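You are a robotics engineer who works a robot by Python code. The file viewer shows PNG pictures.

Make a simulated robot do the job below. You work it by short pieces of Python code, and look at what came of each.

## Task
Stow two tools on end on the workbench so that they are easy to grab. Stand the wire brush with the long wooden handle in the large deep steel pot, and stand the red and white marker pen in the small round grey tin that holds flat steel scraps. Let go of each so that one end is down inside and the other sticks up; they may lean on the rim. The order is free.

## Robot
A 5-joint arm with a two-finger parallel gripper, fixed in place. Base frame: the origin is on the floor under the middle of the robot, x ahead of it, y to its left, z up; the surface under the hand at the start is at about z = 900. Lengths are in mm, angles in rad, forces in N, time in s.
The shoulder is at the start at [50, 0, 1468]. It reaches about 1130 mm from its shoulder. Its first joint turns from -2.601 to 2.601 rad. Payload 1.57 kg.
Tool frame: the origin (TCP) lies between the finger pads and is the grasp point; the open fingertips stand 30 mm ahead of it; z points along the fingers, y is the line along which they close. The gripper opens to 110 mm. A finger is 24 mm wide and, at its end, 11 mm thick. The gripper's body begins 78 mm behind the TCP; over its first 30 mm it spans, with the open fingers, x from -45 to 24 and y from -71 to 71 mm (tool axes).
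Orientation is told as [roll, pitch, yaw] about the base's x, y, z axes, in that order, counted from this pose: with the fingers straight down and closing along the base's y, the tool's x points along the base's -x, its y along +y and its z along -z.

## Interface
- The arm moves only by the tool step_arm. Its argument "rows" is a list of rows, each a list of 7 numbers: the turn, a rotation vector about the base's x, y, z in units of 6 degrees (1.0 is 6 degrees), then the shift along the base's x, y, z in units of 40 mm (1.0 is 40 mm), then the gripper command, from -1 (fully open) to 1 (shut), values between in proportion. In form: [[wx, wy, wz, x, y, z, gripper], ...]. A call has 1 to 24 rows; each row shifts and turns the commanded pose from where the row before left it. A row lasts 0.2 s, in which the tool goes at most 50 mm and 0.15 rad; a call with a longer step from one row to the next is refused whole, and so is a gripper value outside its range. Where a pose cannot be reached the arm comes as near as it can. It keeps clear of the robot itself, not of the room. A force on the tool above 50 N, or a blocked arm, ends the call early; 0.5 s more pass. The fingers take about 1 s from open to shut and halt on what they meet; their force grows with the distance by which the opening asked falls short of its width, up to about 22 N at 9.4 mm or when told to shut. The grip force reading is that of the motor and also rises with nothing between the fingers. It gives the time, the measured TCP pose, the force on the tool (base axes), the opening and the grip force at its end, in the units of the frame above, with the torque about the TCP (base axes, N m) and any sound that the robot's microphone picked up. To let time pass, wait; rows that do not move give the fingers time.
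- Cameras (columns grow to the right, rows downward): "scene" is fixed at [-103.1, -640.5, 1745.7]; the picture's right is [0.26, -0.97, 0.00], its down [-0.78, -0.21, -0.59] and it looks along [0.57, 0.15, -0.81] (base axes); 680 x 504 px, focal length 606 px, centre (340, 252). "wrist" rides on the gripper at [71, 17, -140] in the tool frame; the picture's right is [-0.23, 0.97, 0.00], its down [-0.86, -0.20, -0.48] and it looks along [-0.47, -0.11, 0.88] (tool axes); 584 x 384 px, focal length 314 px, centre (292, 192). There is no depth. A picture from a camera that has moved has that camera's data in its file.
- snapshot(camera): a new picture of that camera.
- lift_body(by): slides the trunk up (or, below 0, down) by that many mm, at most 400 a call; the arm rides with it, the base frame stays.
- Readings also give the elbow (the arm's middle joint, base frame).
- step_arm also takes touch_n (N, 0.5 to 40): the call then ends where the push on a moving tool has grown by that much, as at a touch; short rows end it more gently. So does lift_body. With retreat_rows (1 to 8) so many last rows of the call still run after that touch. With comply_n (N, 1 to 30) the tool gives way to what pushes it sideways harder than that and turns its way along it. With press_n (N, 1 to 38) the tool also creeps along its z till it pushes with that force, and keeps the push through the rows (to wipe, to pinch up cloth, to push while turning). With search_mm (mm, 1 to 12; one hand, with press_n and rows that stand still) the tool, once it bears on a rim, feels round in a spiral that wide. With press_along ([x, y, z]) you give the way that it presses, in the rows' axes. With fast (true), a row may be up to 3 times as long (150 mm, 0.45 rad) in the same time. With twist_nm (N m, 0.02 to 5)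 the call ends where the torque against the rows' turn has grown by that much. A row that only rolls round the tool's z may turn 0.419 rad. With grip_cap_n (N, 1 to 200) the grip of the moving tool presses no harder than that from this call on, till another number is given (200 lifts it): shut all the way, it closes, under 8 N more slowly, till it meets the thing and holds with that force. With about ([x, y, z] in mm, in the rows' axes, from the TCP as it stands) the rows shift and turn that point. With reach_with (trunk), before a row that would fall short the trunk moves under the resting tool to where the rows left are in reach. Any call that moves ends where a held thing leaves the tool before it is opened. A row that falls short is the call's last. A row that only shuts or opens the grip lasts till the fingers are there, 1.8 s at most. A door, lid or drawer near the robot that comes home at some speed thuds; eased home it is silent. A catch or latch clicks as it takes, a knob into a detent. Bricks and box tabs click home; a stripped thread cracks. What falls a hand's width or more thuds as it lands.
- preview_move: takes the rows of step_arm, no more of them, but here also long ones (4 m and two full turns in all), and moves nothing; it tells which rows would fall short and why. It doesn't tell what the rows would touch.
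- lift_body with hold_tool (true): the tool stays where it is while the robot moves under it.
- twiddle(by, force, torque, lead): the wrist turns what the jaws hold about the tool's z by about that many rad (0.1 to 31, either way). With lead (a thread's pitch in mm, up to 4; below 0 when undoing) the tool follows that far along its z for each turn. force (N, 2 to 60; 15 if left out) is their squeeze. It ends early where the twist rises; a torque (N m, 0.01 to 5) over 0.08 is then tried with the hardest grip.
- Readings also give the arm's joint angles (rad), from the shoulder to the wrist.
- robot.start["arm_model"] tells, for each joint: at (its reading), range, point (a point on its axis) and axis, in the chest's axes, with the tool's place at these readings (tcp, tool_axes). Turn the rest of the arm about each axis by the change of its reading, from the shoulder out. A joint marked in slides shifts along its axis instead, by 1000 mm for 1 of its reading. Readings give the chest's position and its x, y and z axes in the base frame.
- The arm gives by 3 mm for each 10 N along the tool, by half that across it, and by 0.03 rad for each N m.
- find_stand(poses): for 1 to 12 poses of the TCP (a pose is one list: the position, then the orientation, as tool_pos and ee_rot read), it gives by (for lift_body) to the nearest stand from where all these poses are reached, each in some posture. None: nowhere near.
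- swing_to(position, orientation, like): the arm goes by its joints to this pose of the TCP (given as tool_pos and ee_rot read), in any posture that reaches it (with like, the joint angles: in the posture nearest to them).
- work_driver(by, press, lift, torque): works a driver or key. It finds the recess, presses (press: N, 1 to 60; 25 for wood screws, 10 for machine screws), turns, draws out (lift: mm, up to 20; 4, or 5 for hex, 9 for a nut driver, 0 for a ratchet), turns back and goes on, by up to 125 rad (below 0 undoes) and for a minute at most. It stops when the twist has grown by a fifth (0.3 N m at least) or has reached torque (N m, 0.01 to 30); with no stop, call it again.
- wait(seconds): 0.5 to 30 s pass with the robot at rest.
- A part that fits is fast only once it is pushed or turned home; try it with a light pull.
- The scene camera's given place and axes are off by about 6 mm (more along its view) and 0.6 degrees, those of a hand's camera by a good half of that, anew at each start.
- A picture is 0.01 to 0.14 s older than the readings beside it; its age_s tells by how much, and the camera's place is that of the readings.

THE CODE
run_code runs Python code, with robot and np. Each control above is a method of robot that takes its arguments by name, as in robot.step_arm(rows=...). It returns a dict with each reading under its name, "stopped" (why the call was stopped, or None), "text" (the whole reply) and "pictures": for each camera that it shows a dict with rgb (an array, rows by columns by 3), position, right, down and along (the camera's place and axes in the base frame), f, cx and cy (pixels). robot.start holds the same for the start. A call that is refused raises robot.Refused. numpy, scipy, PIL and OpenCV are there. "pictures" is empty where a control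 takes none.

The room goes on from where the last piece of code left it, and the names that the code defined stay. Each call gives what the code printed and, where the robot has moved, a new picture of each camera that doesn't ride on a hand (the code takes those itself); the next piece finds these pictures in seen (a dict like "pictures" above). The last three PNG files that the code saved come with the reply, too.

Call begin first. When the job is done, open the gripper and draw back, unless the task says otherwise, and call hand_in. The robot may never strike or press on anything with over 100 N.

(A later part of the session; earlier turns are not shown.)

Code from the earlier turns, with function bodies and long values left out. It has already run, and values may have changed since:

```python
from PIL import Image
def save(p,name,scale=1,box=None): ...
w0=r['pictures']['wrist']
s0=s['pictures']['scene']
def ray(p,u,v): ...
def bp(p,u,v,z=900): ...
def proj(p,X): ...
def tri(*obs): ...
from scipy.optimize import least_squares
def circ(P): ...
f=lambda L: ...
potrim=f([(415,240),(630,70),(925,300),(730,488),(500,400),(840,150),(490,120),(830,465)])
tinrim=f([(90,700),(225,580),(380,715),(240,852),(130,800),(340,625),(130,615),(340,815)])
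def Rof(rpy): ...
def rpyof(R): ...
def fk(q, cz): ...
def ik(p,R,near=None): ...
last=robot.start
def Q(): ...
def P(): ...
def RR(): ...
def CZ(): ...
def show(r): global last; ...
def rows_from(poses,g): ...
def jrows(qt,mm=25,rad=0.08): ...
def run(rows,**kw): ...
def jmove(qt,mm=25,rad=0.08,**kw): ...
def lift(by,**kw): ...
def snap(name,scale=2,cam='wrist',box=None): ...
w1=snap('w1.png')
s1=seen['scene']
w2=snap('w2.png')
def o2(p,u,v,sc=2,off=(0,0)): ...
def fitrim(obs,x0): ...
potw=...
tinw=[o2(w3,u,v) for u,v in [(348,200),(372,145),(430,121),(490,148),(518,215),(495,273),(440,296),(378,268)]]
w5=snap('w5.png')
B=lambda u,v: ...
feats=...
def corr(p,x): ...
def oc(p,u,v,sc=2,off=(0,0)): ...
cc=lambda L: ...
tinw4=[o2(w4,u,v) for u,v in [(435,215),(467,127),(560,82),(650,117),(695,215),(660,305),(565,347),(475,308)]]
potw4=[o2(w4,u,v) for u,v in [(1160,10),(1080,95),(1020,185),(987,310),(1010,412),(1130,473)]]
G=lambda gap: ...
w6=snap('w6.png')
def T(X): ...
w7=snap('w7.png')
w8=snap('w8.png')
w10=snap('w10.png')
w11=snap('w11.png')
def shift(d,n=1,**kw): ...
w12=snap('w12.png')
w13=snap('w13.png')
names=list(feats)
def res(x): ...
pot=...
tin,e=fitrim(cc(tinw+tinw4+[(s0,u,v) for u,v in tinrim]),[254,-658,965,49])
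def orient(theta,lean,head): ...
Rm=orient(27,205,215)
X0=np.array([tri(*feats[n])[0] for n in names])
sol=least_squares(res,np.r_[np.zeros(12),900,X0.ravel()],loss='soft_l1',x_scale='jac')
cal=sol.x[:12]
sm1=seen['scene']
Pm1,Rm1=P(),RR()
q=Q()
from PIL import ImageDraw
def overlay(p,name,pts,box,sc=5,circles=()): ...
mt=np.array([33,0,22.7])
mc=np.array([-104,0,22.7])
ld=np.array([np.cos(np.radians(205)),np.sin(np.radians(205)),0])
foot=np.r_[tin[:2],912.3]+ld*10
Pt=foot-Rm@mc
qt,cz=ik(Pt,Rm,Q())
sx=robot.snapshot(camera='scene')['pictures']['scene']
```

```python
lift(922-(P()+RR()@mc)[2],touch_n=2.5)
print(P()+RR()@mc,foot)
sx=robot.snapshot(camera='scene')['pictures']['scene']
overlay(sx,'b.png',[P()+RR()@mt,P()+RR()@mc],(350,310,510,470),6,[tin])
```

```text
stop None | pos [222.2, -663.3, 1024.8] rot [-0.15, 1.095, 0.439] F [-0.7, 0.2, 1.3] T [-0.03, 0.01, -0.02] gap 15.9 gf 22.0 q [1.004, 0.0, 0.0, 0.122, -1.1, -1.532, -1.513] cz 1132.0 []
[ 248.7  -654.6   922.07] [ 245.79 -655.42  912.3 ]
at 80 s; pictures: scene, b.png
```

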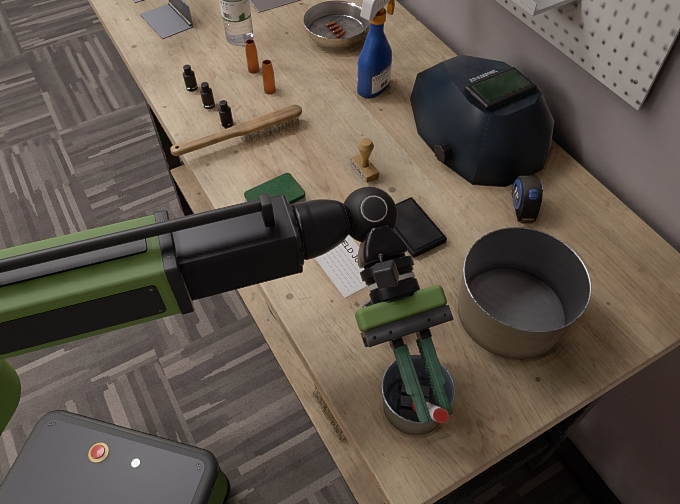

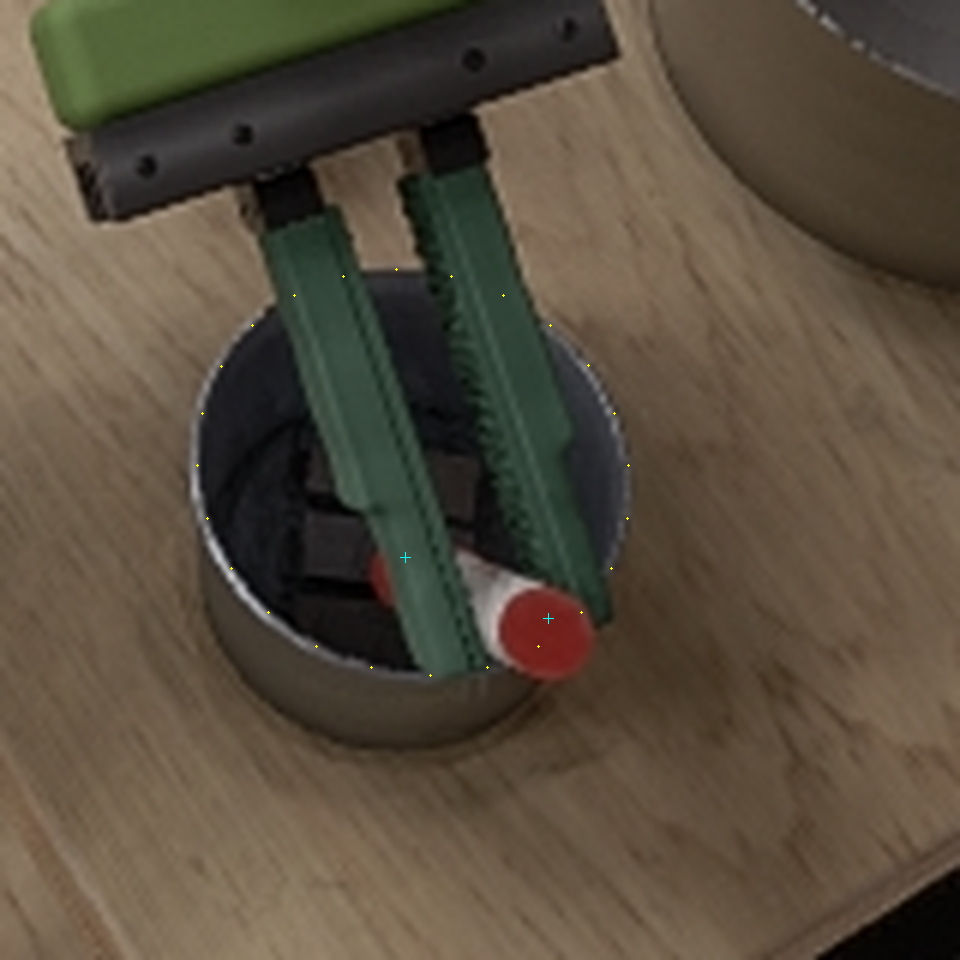

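```python
def meanF(t=1.0):
    r=robot.wait(seconds=t);global last;last=r
    return np.array(r['contact_force']),np.array(r['torque'])
F0,T0=meanF(1.5);print(F0,T0)
for st in [5,2,2,1.5,1.5,1.5,1.5,1.5,1.5]:
    r=robot.lift_body(by=-st,touch_n=2.5)
    F,Tq=meanF(0.7);print(r['stopped'],P()+RR()@mc,CZ(),F-F0,Tq-T0)
    if (F-F0)[2]>0.8 or np.linalg.norm(F-F0)>1.2: break
sx=robot.snapshot(camera='scene')['pictures']['scene']
overlay(sx,'b.png',[P()+RR()@mt,P()+RR()@mc],(350,310,510,470),6,[tin])
w15=snap('w15.png')
```

```text
[ 0.2 -0.3  0.2] [-0.03  0.02 -0.05]
None [ 247.41 -655.25  916.44] 1126.5 [-0.3  0.4 -0.2] [ 0.03 -0.04  0.08]
None [ 246.7  -654.7   915.47] 1124.8 [ 0.1  0.4 -1.2] [0.05 0.   0.09]
at 85 s; pictures: scene, b.png, w15.png
```

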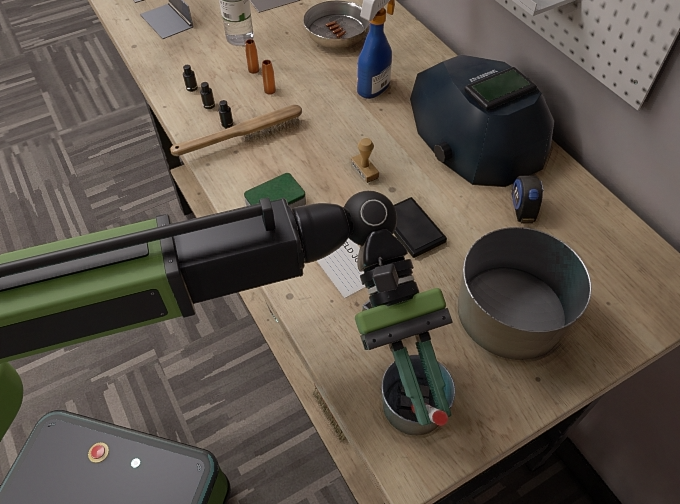

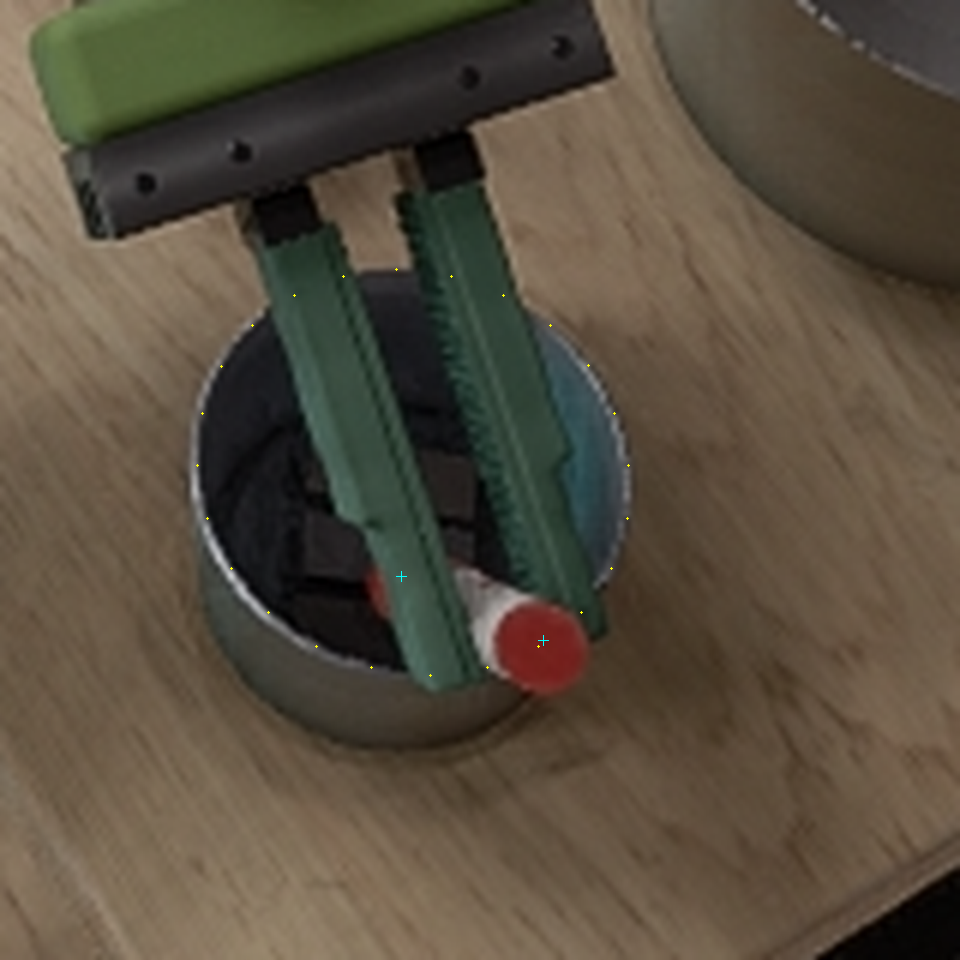

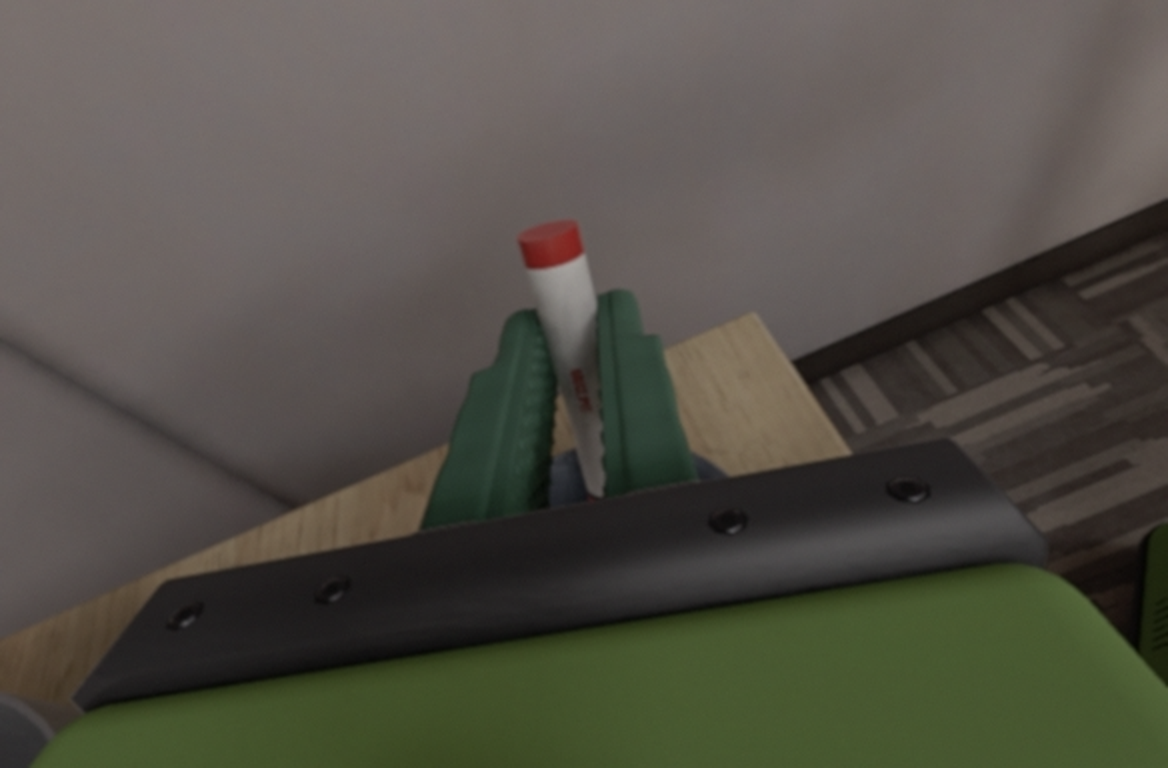

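```python
for u,v in [(558,456),(575,450),(700,458),(725,476)]:
    X=bp(*oc(w15,u,v),z=tin[2]);print(X,np.linalg.norm(X[:2]-tin[:2]),T(X))
for st in [1.5]*7:
    r=robot.lift_body(by=-st,touch_n=2.5)
    F,Tq=meanF(1.0);print(r['stopped'],P()+RR()@mc,CZ(),F,Tq)
    if F[2]>1.2 or r['stopped']: break
w16=snap('w16.png',4,box=(220,90,400,270))
```

```text
[ 222.2  -688.65  959.75] 49.69218344134753 [-47.87 -18.25  37.86]
[ 218.07 -683.78  959.75] 49.1441330729832 [-47.1  -11.94  38.4 ]
[ 206.79 -641.68  959.75] 49.00084414956635 [-50.62  29.47  25.24]
[ 210.11 -631.97  959.75] 48.70405931289351 [-53.89  35.81  17.86]
None [ 247.32 -655.61  913.48] 1124.8 [ 0.6 -0.3  0.1] [ 0.02 -0.01 -0.04]
None [ 247.26 -655.24  910.83] 1122.8 [-0.8 -0.5 -0.3] [-0.02 -0.01 -0.01]
None [ 247.39 -654.69  909.06] 1120.1 [-0.4  1.   1.7] [ 0.   -0.03  0.04]
at 90 s; pictures: scene, w16.png
```

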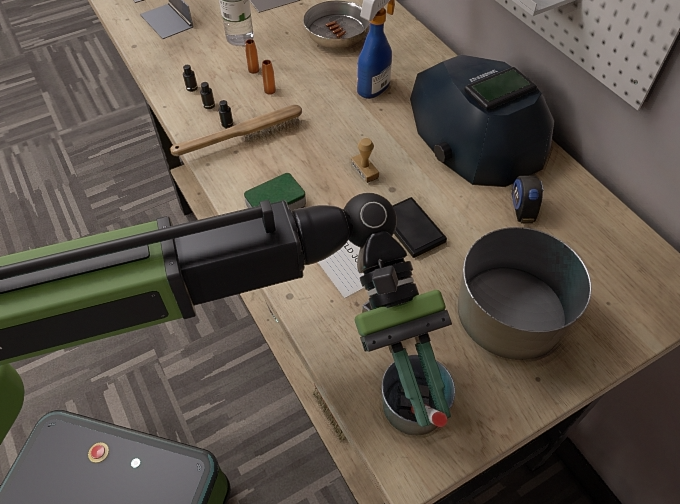

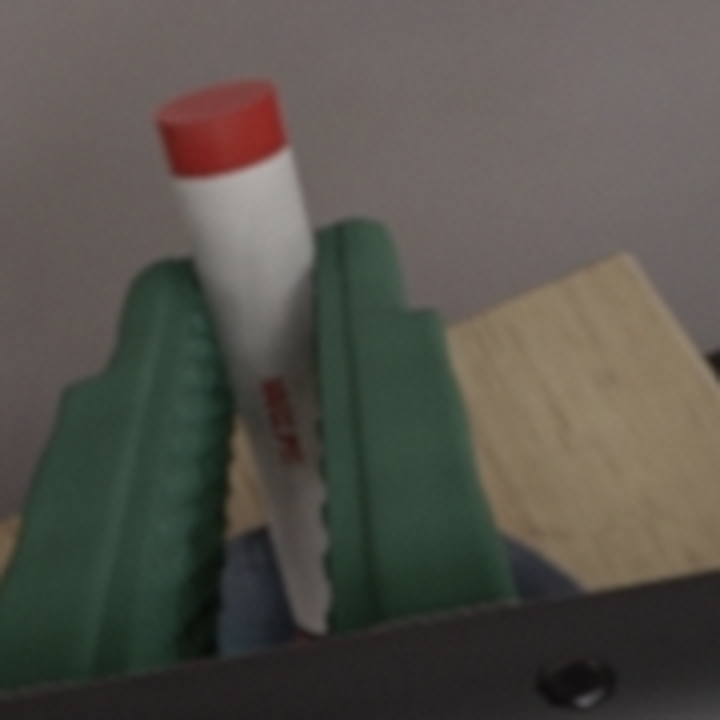

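```python
lift(2)
shift(ld*3.2)
print(P()+RR()@mc)
lift(-1.5,touch_n=2.5)
F,Tq=meanF(1);print(P()+RR()@mc,F,Tq)
X=P()+RR()@mc;u=RR()[:,0];Y=X+u*(tin[2]-X[2])/u[2];print('axis at rim',np.linalg.norm(Y[:2]-tin[:2]))
w17=snap('w17.png',4,box=(220,90,400,270))
```

```text
stop None | pos [220.2, -664.5, 1014.2] rot [-0.152, 1.097, 0.441] F [-0.3, 0.6, 1.0] T [-0.03, 0.02, 0.0] gap 15.9 gf 21.6 q [1.004, 0.0, 0.0, 0.122, -1.105, -1.534, -1.513] cz 1120.0 []
stop None | pos [218.7, -664.6, 1013.5] rot [-0.154, 1.1, 0.439] F [0.8, -0.2, 0.8] T [0.05, -0.03, 0.04] gap 15.9 gf 22.0 q [1.007, 0.0, 0.0, 0.122, -1.105, -1.529, -1.515] cz 1120.1 []
[ 244.79 -656.2   910.64]
stop None | pos [219.4, -664.4, 1013.6] rot [-0.15, 1.094, 0.442] F [1.2, -0.6, 0.6] T [0.02, -0.03, 0.02] gap 15.9 gf 22.4 q [1.009, 0.0, 0.0, 0.122, -1.1, -1.529, -1.515] cz 1120.1 []
[ 245.98 -655.49  910.73] [0.4 0.5 1.8] [ 0.02 -0.09  0.02]
axis at rim 35.24614623803787
at 93 s; pictures: scene, w17.png
```

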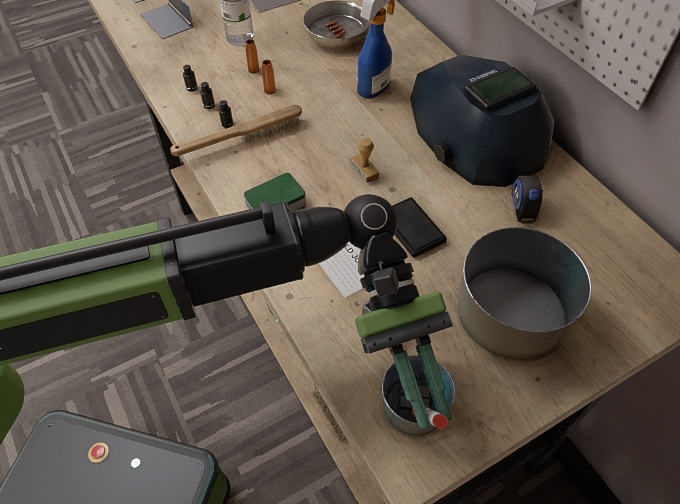

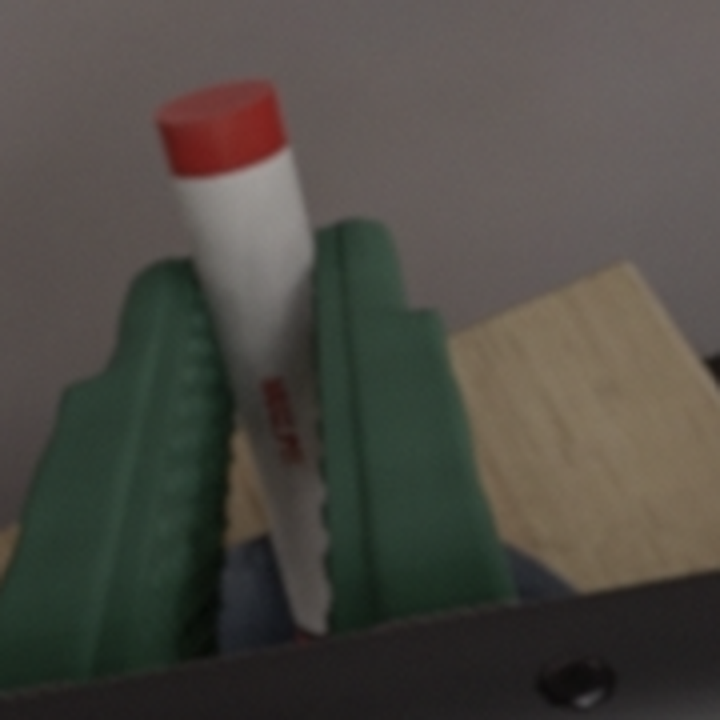

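```python
grip=G(20)
run([[0,0,0,0,0,0,grip]]*3)
a1=snap('a.png',4,box=(200,70,400,270))
grip=G(36)
run([[0,0,0,0,0,0,grip]]*3)
show(robot.wait(seconds=1))
w18=snap('w18.png')
```

```text
stop None | pos [217.0, -666.0, 1012.4] rot [-0.151, 1.095, 0.439] F [-0.3, -0.4, -0.1] T [-0.01, -0.03, 0.02] gap 19.9 gf 0.0 q [1.011, 0.0, 0.0, 0.122, -1.101, -1.527, -1.515] cz 1120.1 []
stop None | pos [218.5, -665.2, 1012.1] rot [-0.151, 1.095, 0.439] F [1.2, -0.6, -0.6] T [-0.01, 0.0, 0.0] gap 35.9 gf 0.0 q [1.009, 0.0, 0.0, 0.122, -1.1, -1.527, -1.515] cz 1120.1 []
stop None | pos [218.5, -665.3, 1012.1] rot [-0.151, 1.095, 0.439] F [-0.3, -0.5, 0.1] T [0.0, 0.01, -0.03] gap 35.9 gf 0.0 q [1.009, 0.0, 0.0, 0.122, -1.1, -1.527, -1.515] cz 1120.1 []
at 96 s; pictures: scene, a.png, w18.png
```

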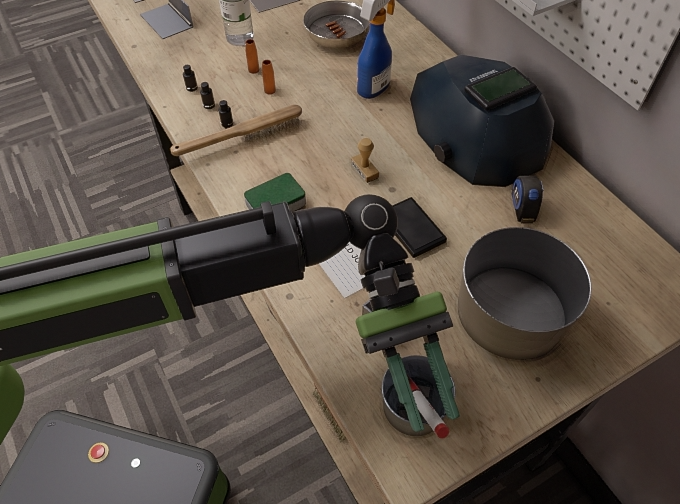

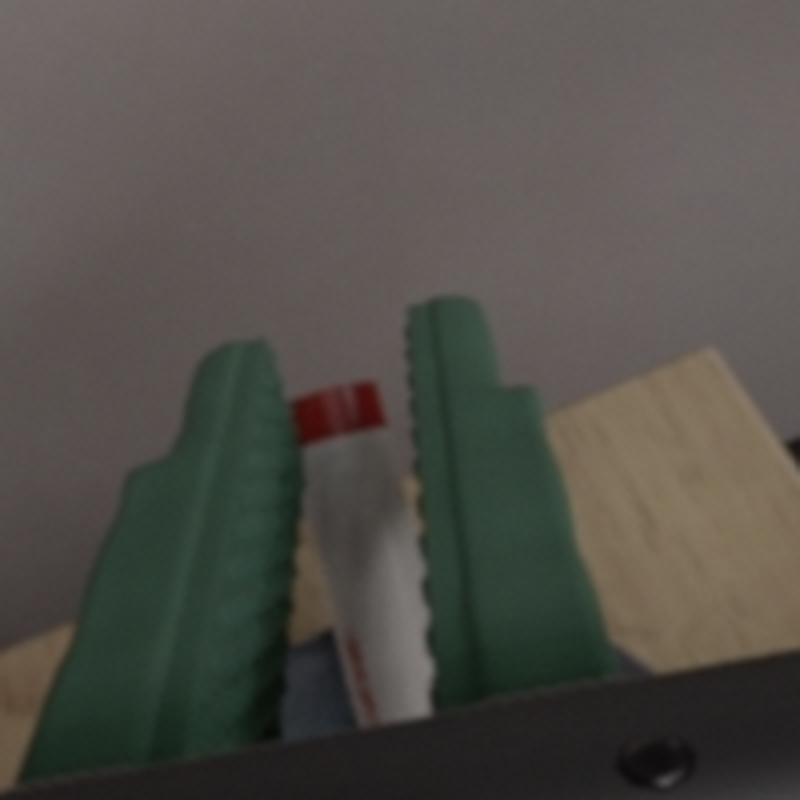

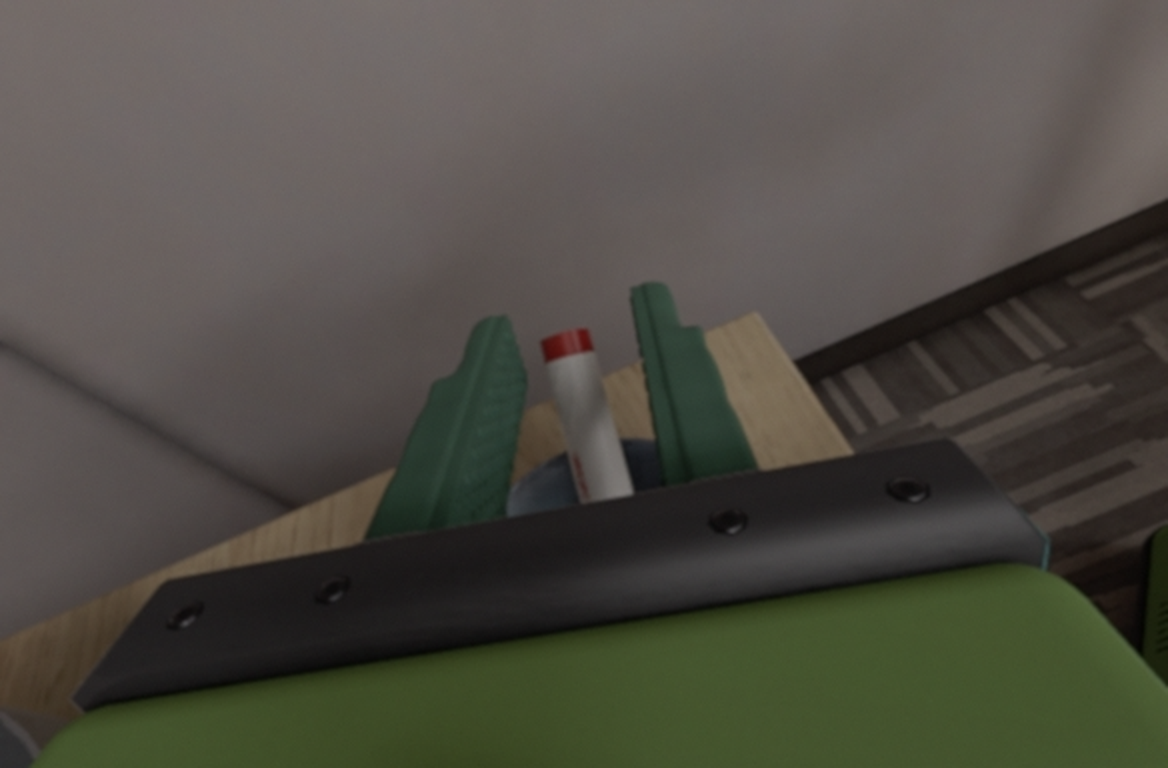

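```python
lift(60,touch_n=3)
lift(220)
sC=robot.snapshot(camera='scene')['pictures']['scene']
grip=G(70)
qt,cz=ik([262,-650,1100],Rof([0,0,np.radians(-50)]),np.array([1.2,0.1,0,-1.5,0]));print(qt)
jmove(qt,30,0.12)
lift(1090-P()[2])
w19=snap('w19.png')
overlay(sC,'b.png',[],(350,310,510,470),6,[tin])
```

```text
stop None | pos [218.4, -665.8, 1072.8] rot [-0.151, 1.096, 0.437] F [0.1, -0.6, -0.3] T [0.0, -0.01, -0.02] gap 35.9 gf 0.1 q [1.009, 0.0, 0.0, 0.122, -1.101, -1.527, -1.515] cz 1180.2 []
stop None | pos [218.2, -664.1, 1291.9] rot [-0.152, 1.1, 0.438] F [-0.1, -0.7, 0.8] T [0.01, -0.02, 0.03] gap 35.9 gf 0.1 q [1.009, 0.0, 0.0, 0.122, -1.103, -1.529, -1.515] cz 1399.3 []
[ 1.26  0.16  0.   -1.57 -0.38]
stop None | pos [260.2, -651.6, 1161.7] rot [-0.006, -0.001, -0.871] F [0.0, 0.1, 0.7] T [-0.01, -0.02, -0.02] gap 69.7 gf 0.1 q [1.255, 0.0, 0.0, 0.164, -0.005, -1.567, -0.384] cz 1399.6 []
stop None | pos [262.5, -651.0, 1090.5] rot [-0.006, -0.002, -0.871] F [0.0, -0.6, -0.2] T [-0.02, 0.0, 0.02] gap 69.7 gf 0.1 q [1.255, 0.0, 0.0, 0.164, -0.003, -1.566, -0.384] cz 1327.8 []
at 108 s; pictures: scene, w19.png, b.png
```

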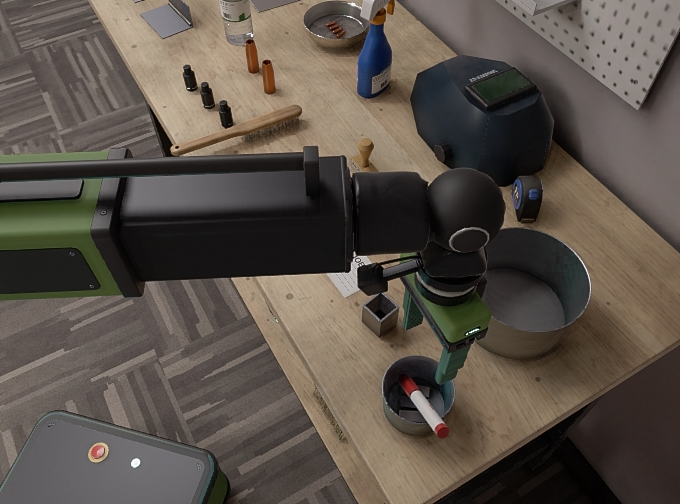

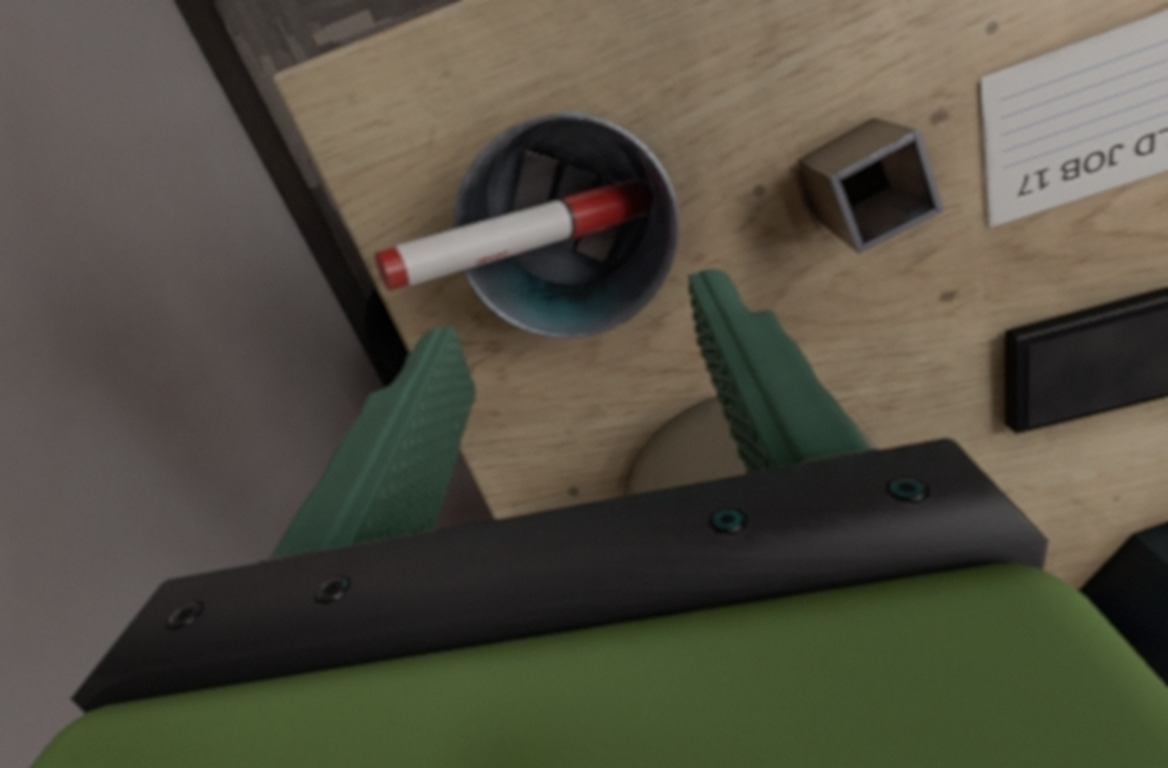

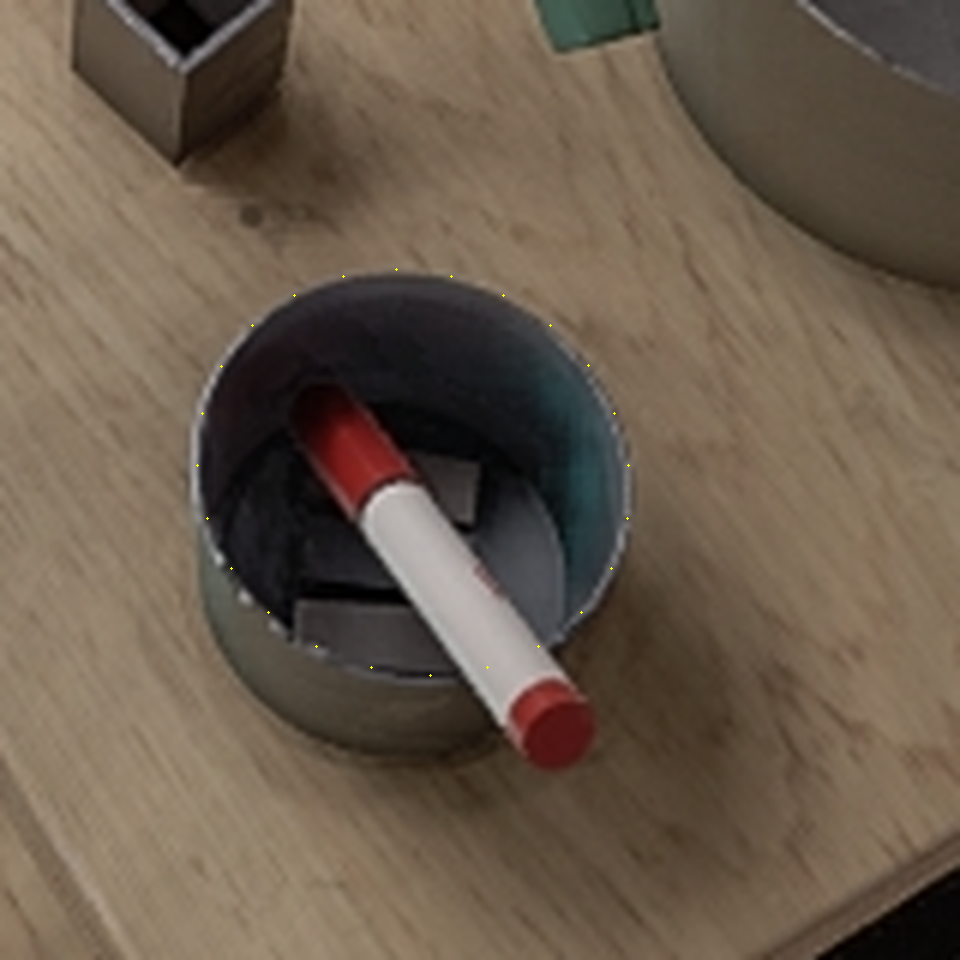

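```python
Bc=lambda u,v:oc(sC,u,v,6,(350,310))
Xt,e=tri(Bc(558,733),oc(w19,383,271));print('tail',Xt,e)
Xm,e=tri(Bc(392,505),oc(w19,572,217));print('mid',Xm,e)
Xc,e=tri(Bc(315,405),oc(w19,646,197));print('cap',Xc,e)
d=Xt-Xc;print(np.linalg.norm(d),'tilt from vertical',np.degrees(np.arccos(d[2]/np.linalg.norm(d))))
save(w19,'a.png',6,(180,45,350,180))
```

```text
tail [ 190.74 -691.33  989.94] [0.5, 0.8]
mid [ 254.35 -649.05  937.36] [0.3, 0.5]
cap [ 284.05 -627.29  917.36] [0.8, 1.4]
134.44434878642699 tilt from vertical 57.32543803850715
at 108 s; pictures: a.png
```

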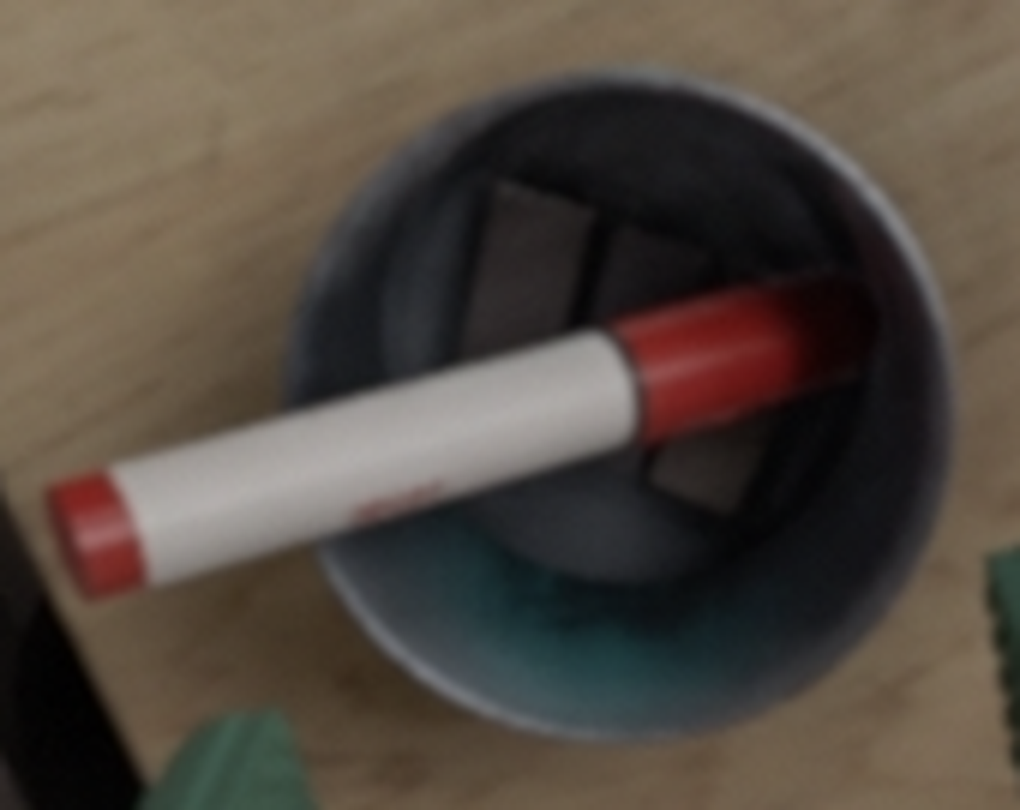

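```python
Xt0,Xc0=Xt,Xc
lift(110)
cen=[(bp(*oc(w2,*a),z=934)+bp(*oc(w2,*b),z=934))/2 for a,b in [((507,30),(565,30)),((541,130),(586,125)),((570,225),(609,215)),((585,295),(636,285)),((606,390),(661,375)),((635,475),(682,468))]]
print(np.array(cen))
tipb,e=tri(oc(w1,643,374),oc(s1,757,195,5,(150,70)));print(tipb,e)
ab=cen[-1]-cen[0];ab/=np.linalg.norm(ab);hb=np.arctan2(ab[1],ab[0]);print(np.degrees(hb))
def graspR(a,tilt):
    t=np.radians(tilt);z=np.sin(t)*a+np.cos(t)*np.array([0,0,-1.]);x=-np.cos(t)*a+np.sin(t)*np.array([0,0,-1.])
    return np.c_[x,np.cross(z,x),z]
Rb=graspR(ab,30)
gb=cen[-1]+ab*((tipb-cen[-1])@ab-165);gb[2]=932;print(gb)
Pb=gb-10*Rb[:,2]
qt,cz=ik(Pb,Rb,np.array([0.2,0.05,0,-1.2,0.5]));print(qt,cz)
grip=G(50)
jmove(qt,30)
lift(1040-P()[2])
w20=snap('w20.png')
```

```text
stop None | pos [262.0, -651.6, 1200.3] rot [-0.006, -0.002, -0.871] F [-0.3, 0.6, 0.2] T [-0.02, -0.01, -0.01] gap 69.7 gf 0.1 q [1.255, 0.0, 0.0, 0.164, -0.003, -1.566, -0.384] cz 1438.7 []
[[ 623.8  -136.92  934.  ]
 [ 649.82 -164.47  934.  ]
 [ 678.   -194.37  934.  ]
 [ 702.65 -219.63  934.  ]
 [ 737.55 -258.82  934.  ]
 [ 778.3  -302.06  934.  ]]
[ 790.98 -317.26  928.95] [0.4, 0.3]
-46.90659303332632
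[ 679.08 -196.    932.  ]
[ 0.19  0.03 -0.33 -1.15  0.7 ] 1146.401095057784
stop None | pos [675.1, -193.0, 1231.8] rot [0.002, -0.524, -0.823] F [0.4, 0.3, 0.6] T [-0.02, 0.01, 0.0] gap 49.8 gf 0.0 q [0.192, 0.0, 0.0, 0.033, -0.326, -1.154, 0.702] cz 1438.2 []
stop None | pos [675.0, -192.9, 1041.3] rot [0.002, -0.523, -0.825] F [0.2, -0.3, 0.1] T [-0.02, -0.04, -0.05] gap 49.8 gf 0.1 q [0.194, 0.0, 0.0, 0.035, -0.325, -1.155, 0.7] cz 1246.2 []
at 118 s; pictures: scene, w20.png
```

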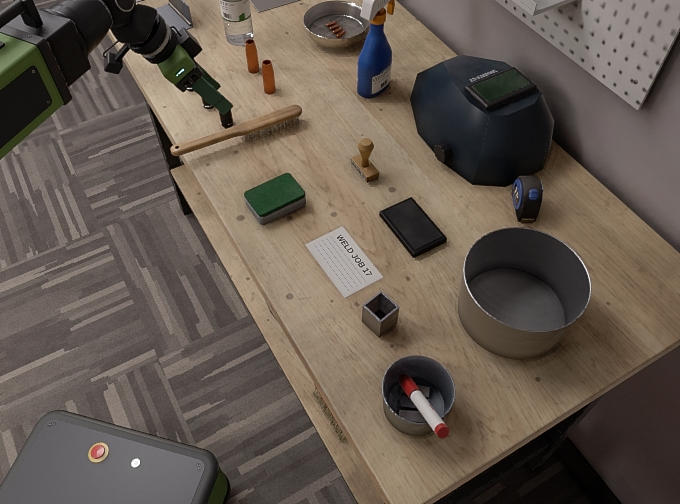

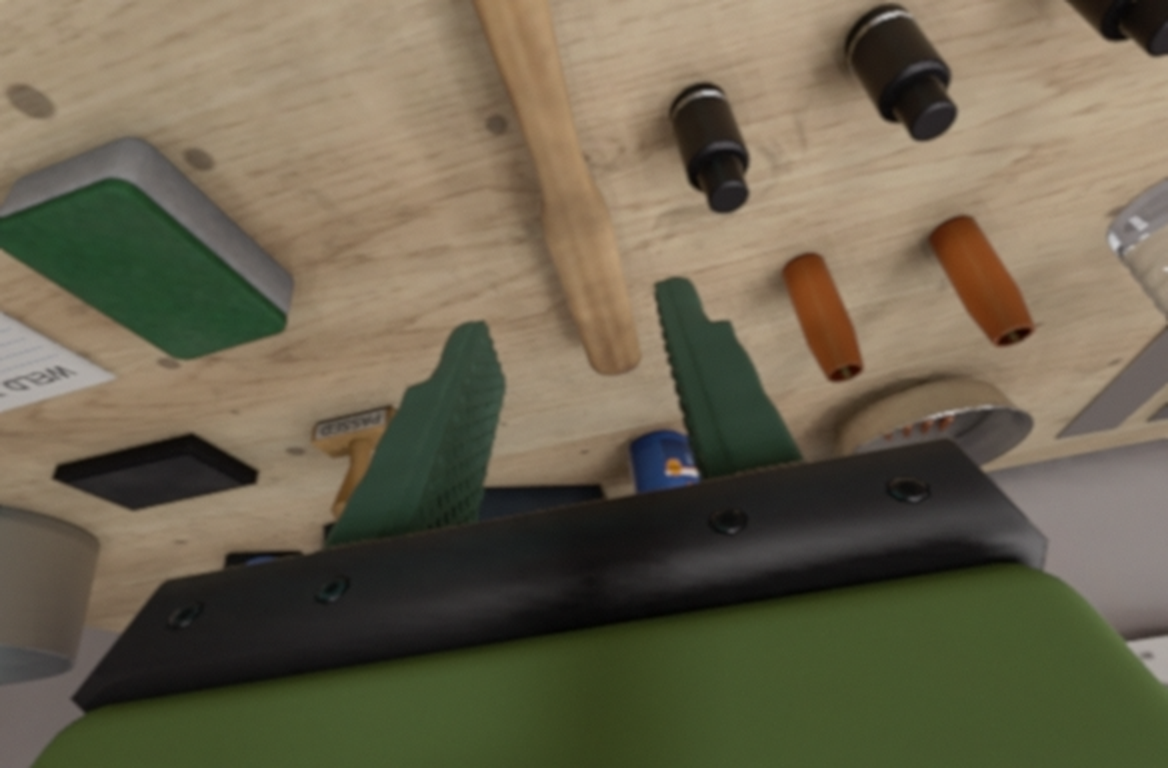

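```python
def cl(p,pairs,z):
    for a,b in pairs:
        A,Bq=bp(*oc(p,*a),z=z),bp(*oc(p,*b),z=z);X=(A+Bq)/2;print(X,T(X),np.linalg.norm(A-Bq).round(1))
cl(w20,[((478,10),(551,5)),((522,130),(574,125)),((544,215),(609,205)),((587,350),(639,345))],933)
lift(-65,touch_n=3)
w21=snap('w21.png')
```

```text
[ 648.32 -161.56  933.  ] [89.72  1.52 73.29] 21.6
[ 676.44 -192.36  933.  ] [53.59  1.24 94.12] 18.4
[ 704.87 -220.33  933.  ] [ 19.08   3.1  114.01] 26.6
[ 772.09 -294.21  933.  ] [-67.45   2.24 163.9 ] 28.3
stop None | pos [673.7, -192.8, 975.7] rot [0.0, -0.523, -0.825] F [0.6, 1.0, 0.5] T [-0.01, 0.02, 0.03] gap 49.8 gf 0.0 q [0.194, 0.0, 0.0, 0.033, -0.326, -1.155, 0.7] cz 1181.5 []
at 122 s; pictures: scene, w21.png
```

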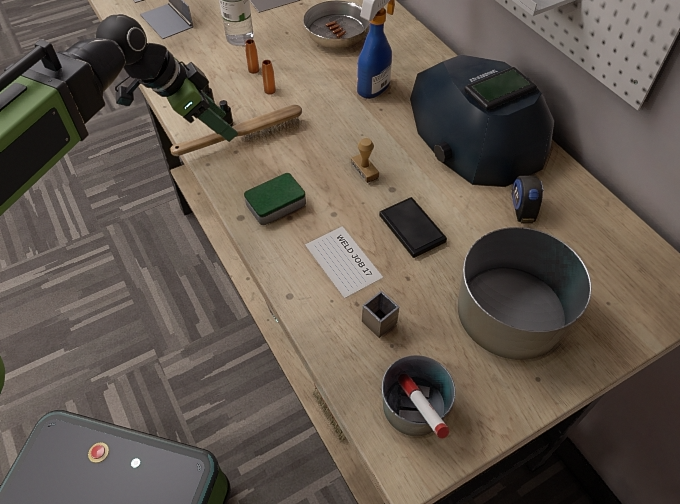

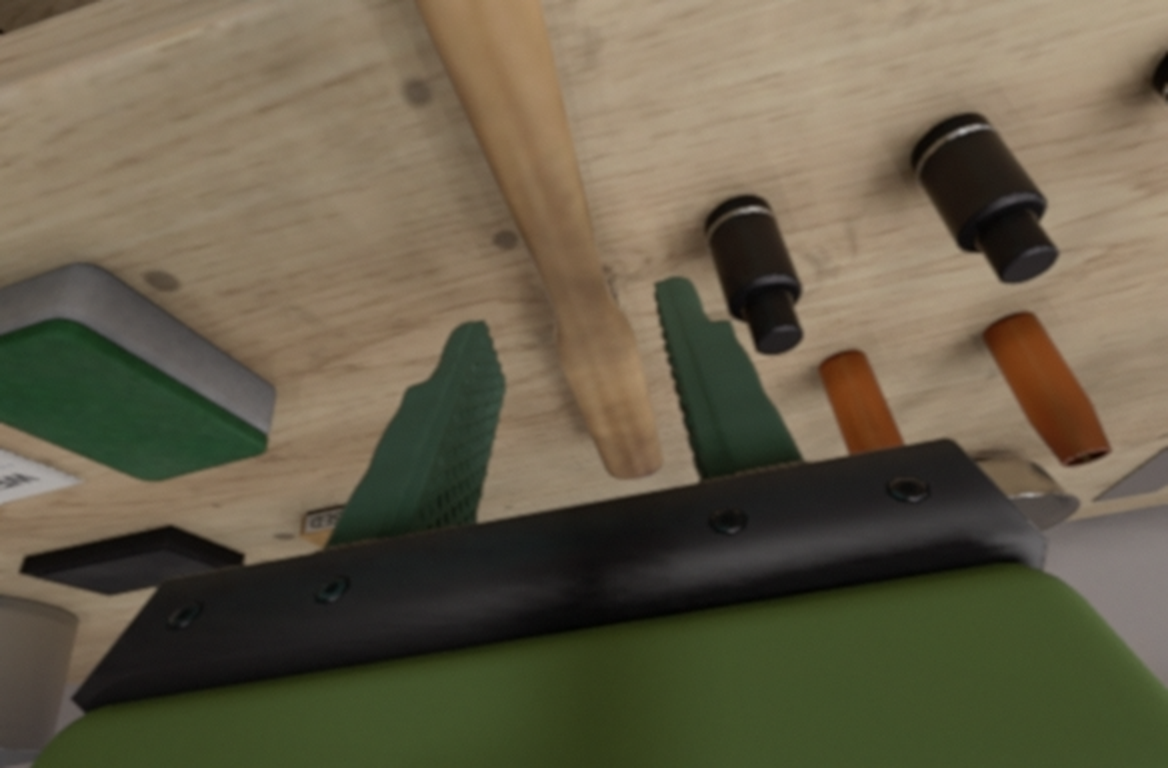

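```python
cl(w21,[((418,10),(542,5)),((500,190),(582,180)),((557,345),(630,325)),((604,460),(660,455))],933)
shift(RR()[:,1]*[1,1,0]*2)
lift(941-P()[2],touch_n=3)
w22=snap('w22.png')
sD=snap('a.png',6,'scene',(150,60,320,180))
```

```text
[ 622.89 -137.51  933.  ] [86.38  0.2  -0.51] 24.2
[ 654.03 -170.47  933.  ] [47.1   0.7  22.13] 21.3
[ 700.97 -219.77  933.  ] [-11.86   1.73  56.13] 26.7
[ 772.15 -296.82  933.  ] [-102.74    1.73  108.52] 27.8
stop None | pos [675.2, -191.2, 974.8] rot [0.0, -0.523, -0.825] F [0.0, -0.3, -0.5] T [0.0, 0.0, -0.01] gap 49.8 gf 0.1 q [0.19, 0.0, 0.0, 0.035, -0.326, -1.155, 0.703] cz 1181.5 []
stop None | pos [677.5, -190.6, 942.6] rot [0.0, -0.523, -0.825] F [0.1, -0.8, 0.1] T [-0.01, -0.01, 0.0] gap 49.8 gf 0.1 q [0.188, 0.0, 0.0, 0.035, -0.328, -1.155, 0.703] cz 1148.5 []
at 126 s; pictures: scene, w22.png, a.png
```

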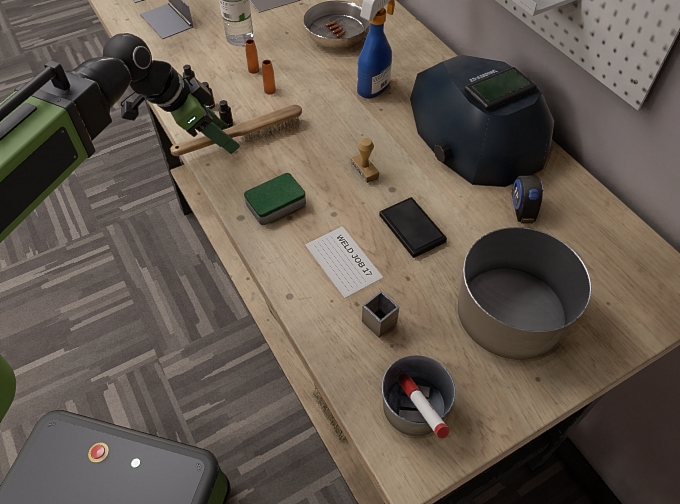

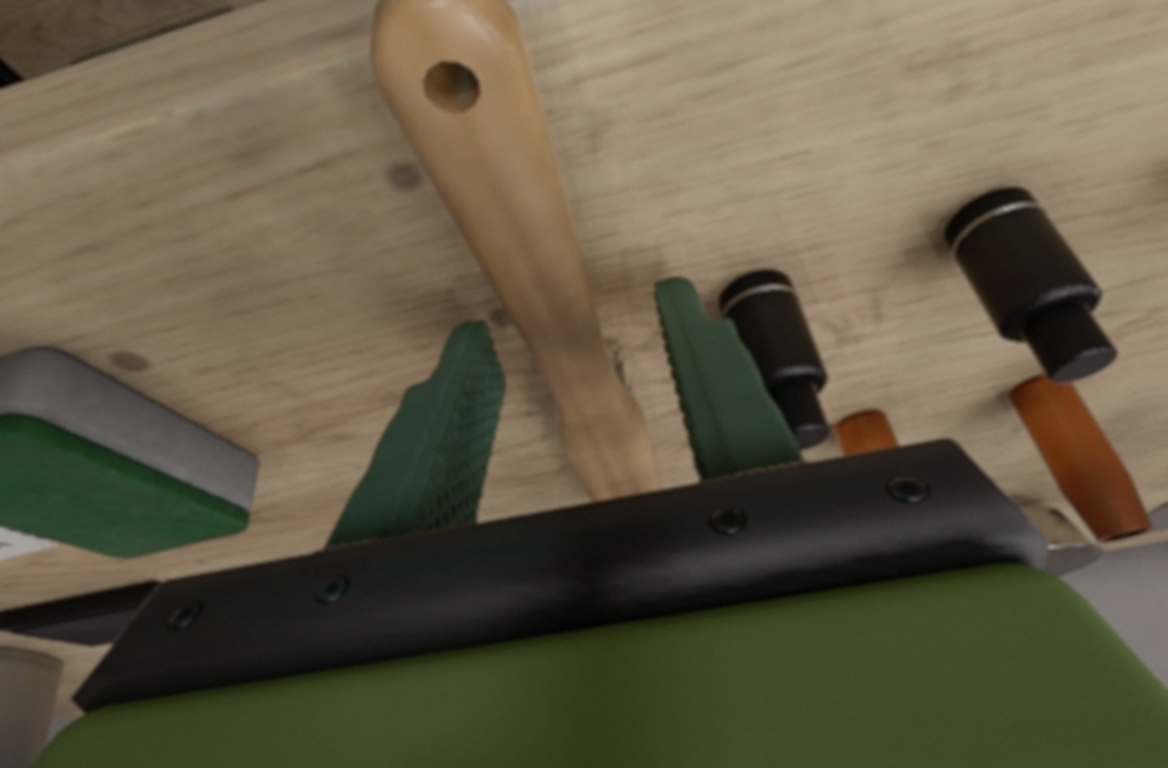

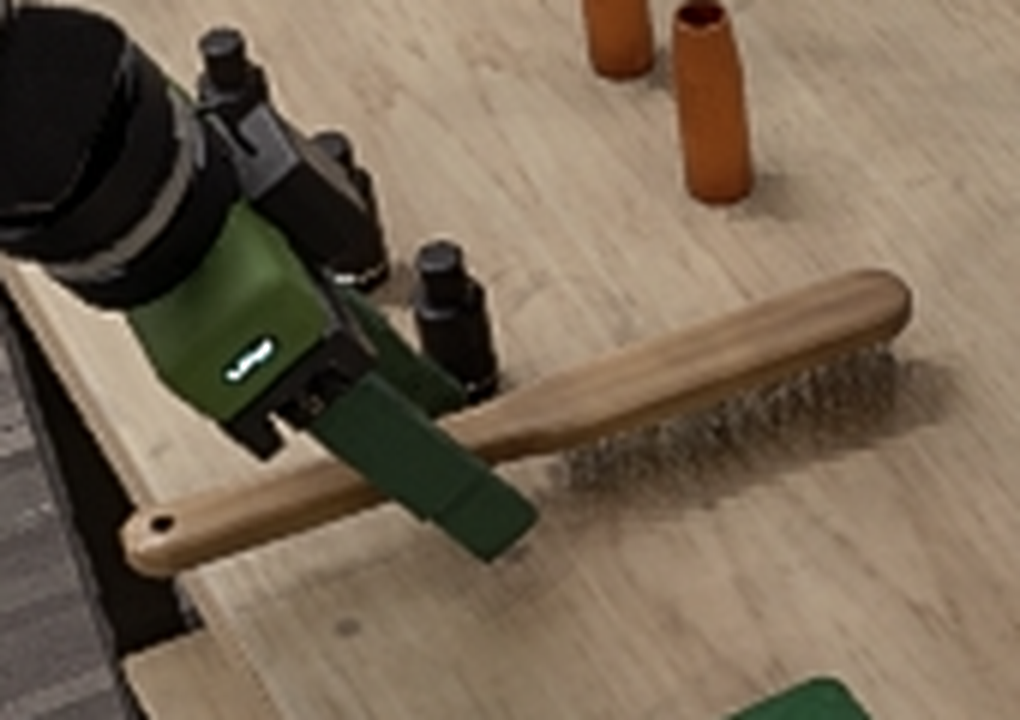

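```python
hole,e=tri(oc(w22,452,87),oc(w1,549,15),oc(w2,527,2),oc(sD,161,524,6,(150,60)));print(hole,e,T(hole))
cl(w22,[((375,60),(522,40)),((480,260),(580,245)),((535,360),(603,345)),((566,445),(645,430))],934)
Fb0,Tb0=meanF(1.5)
grip=G(26);run([[0,0,0,0,0,0,grip]])
grip=1.0;run([[0,0,0,0,0,0,grip]]*3)
Pg,Rg=P(),RR()
w23=robot.snapshot(camera='wrist')['pictures']['wrist']
lift(30,touch_n=8)
Fb1,Tb1=meanF(2);print(Fb1-Fb0,Tb1-Tb0)
w24=snap('w24.png')
sE=snap('a.png',6,'scene',(150,40,330,170))
```

```text
[ 617.09 -129.65  940.9 ] [3.4, 0.8, 0.4, 0.7] [ 75.15  -3.01 -41.36]
[ 616.1  -129.36  934.  ] [ 79.36  -3.55 -35.83] 22.7
[ 647.19 -162.66  934.  ] [ 39.89  -3.3  -13.07] 21.7
[ 673.61 -191.46  934.  ] [ 6.03 -3.44  6.45] 18.7
[ 710.05 -229.53  934.  ] [-39.61  -2.51  32.77] 27.2
stop None | pos [677.4, -190.6, 942.5] rot [0.0, -0.523, -0.825] F [0.0, -1.0, -0.6] T [0.0, -0.02, 0.01] gap 25.7 gf 0.1 q [0.188, 0.0, 0.0, 0.035, -0.326, -1.155, 0.703] cz 1148.5 []
stop None | pos [677.4, -190.6, 942.5] rot [0.0, -0.523, -0.825] F [0.4, -0.1, -0.1] T [-0.03, -0.02, -0.01] gap 19.0 gf 21.6 q [0.188, 0.0, 0.0, 0.035, -0.326, -1.155, 0.703] cz 1148.5 []
stop None | pos [676.1, -190.2, 970.3] rot [0.0, -0.522, -0.825] F [0.2, 0.6, -1.8] T [0.04, 0.06, 0.02] gap 19.0 gf 21.8 q [0.19, 0.0, 0.0, 0.035, -0.325, -1.157, 0.702] cz 1177.3 []
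[ 1.  -0.6 -1.5] [0.11 0.05 0.  ]
at 133 s; pictures: scene, w24.png, a.png
```

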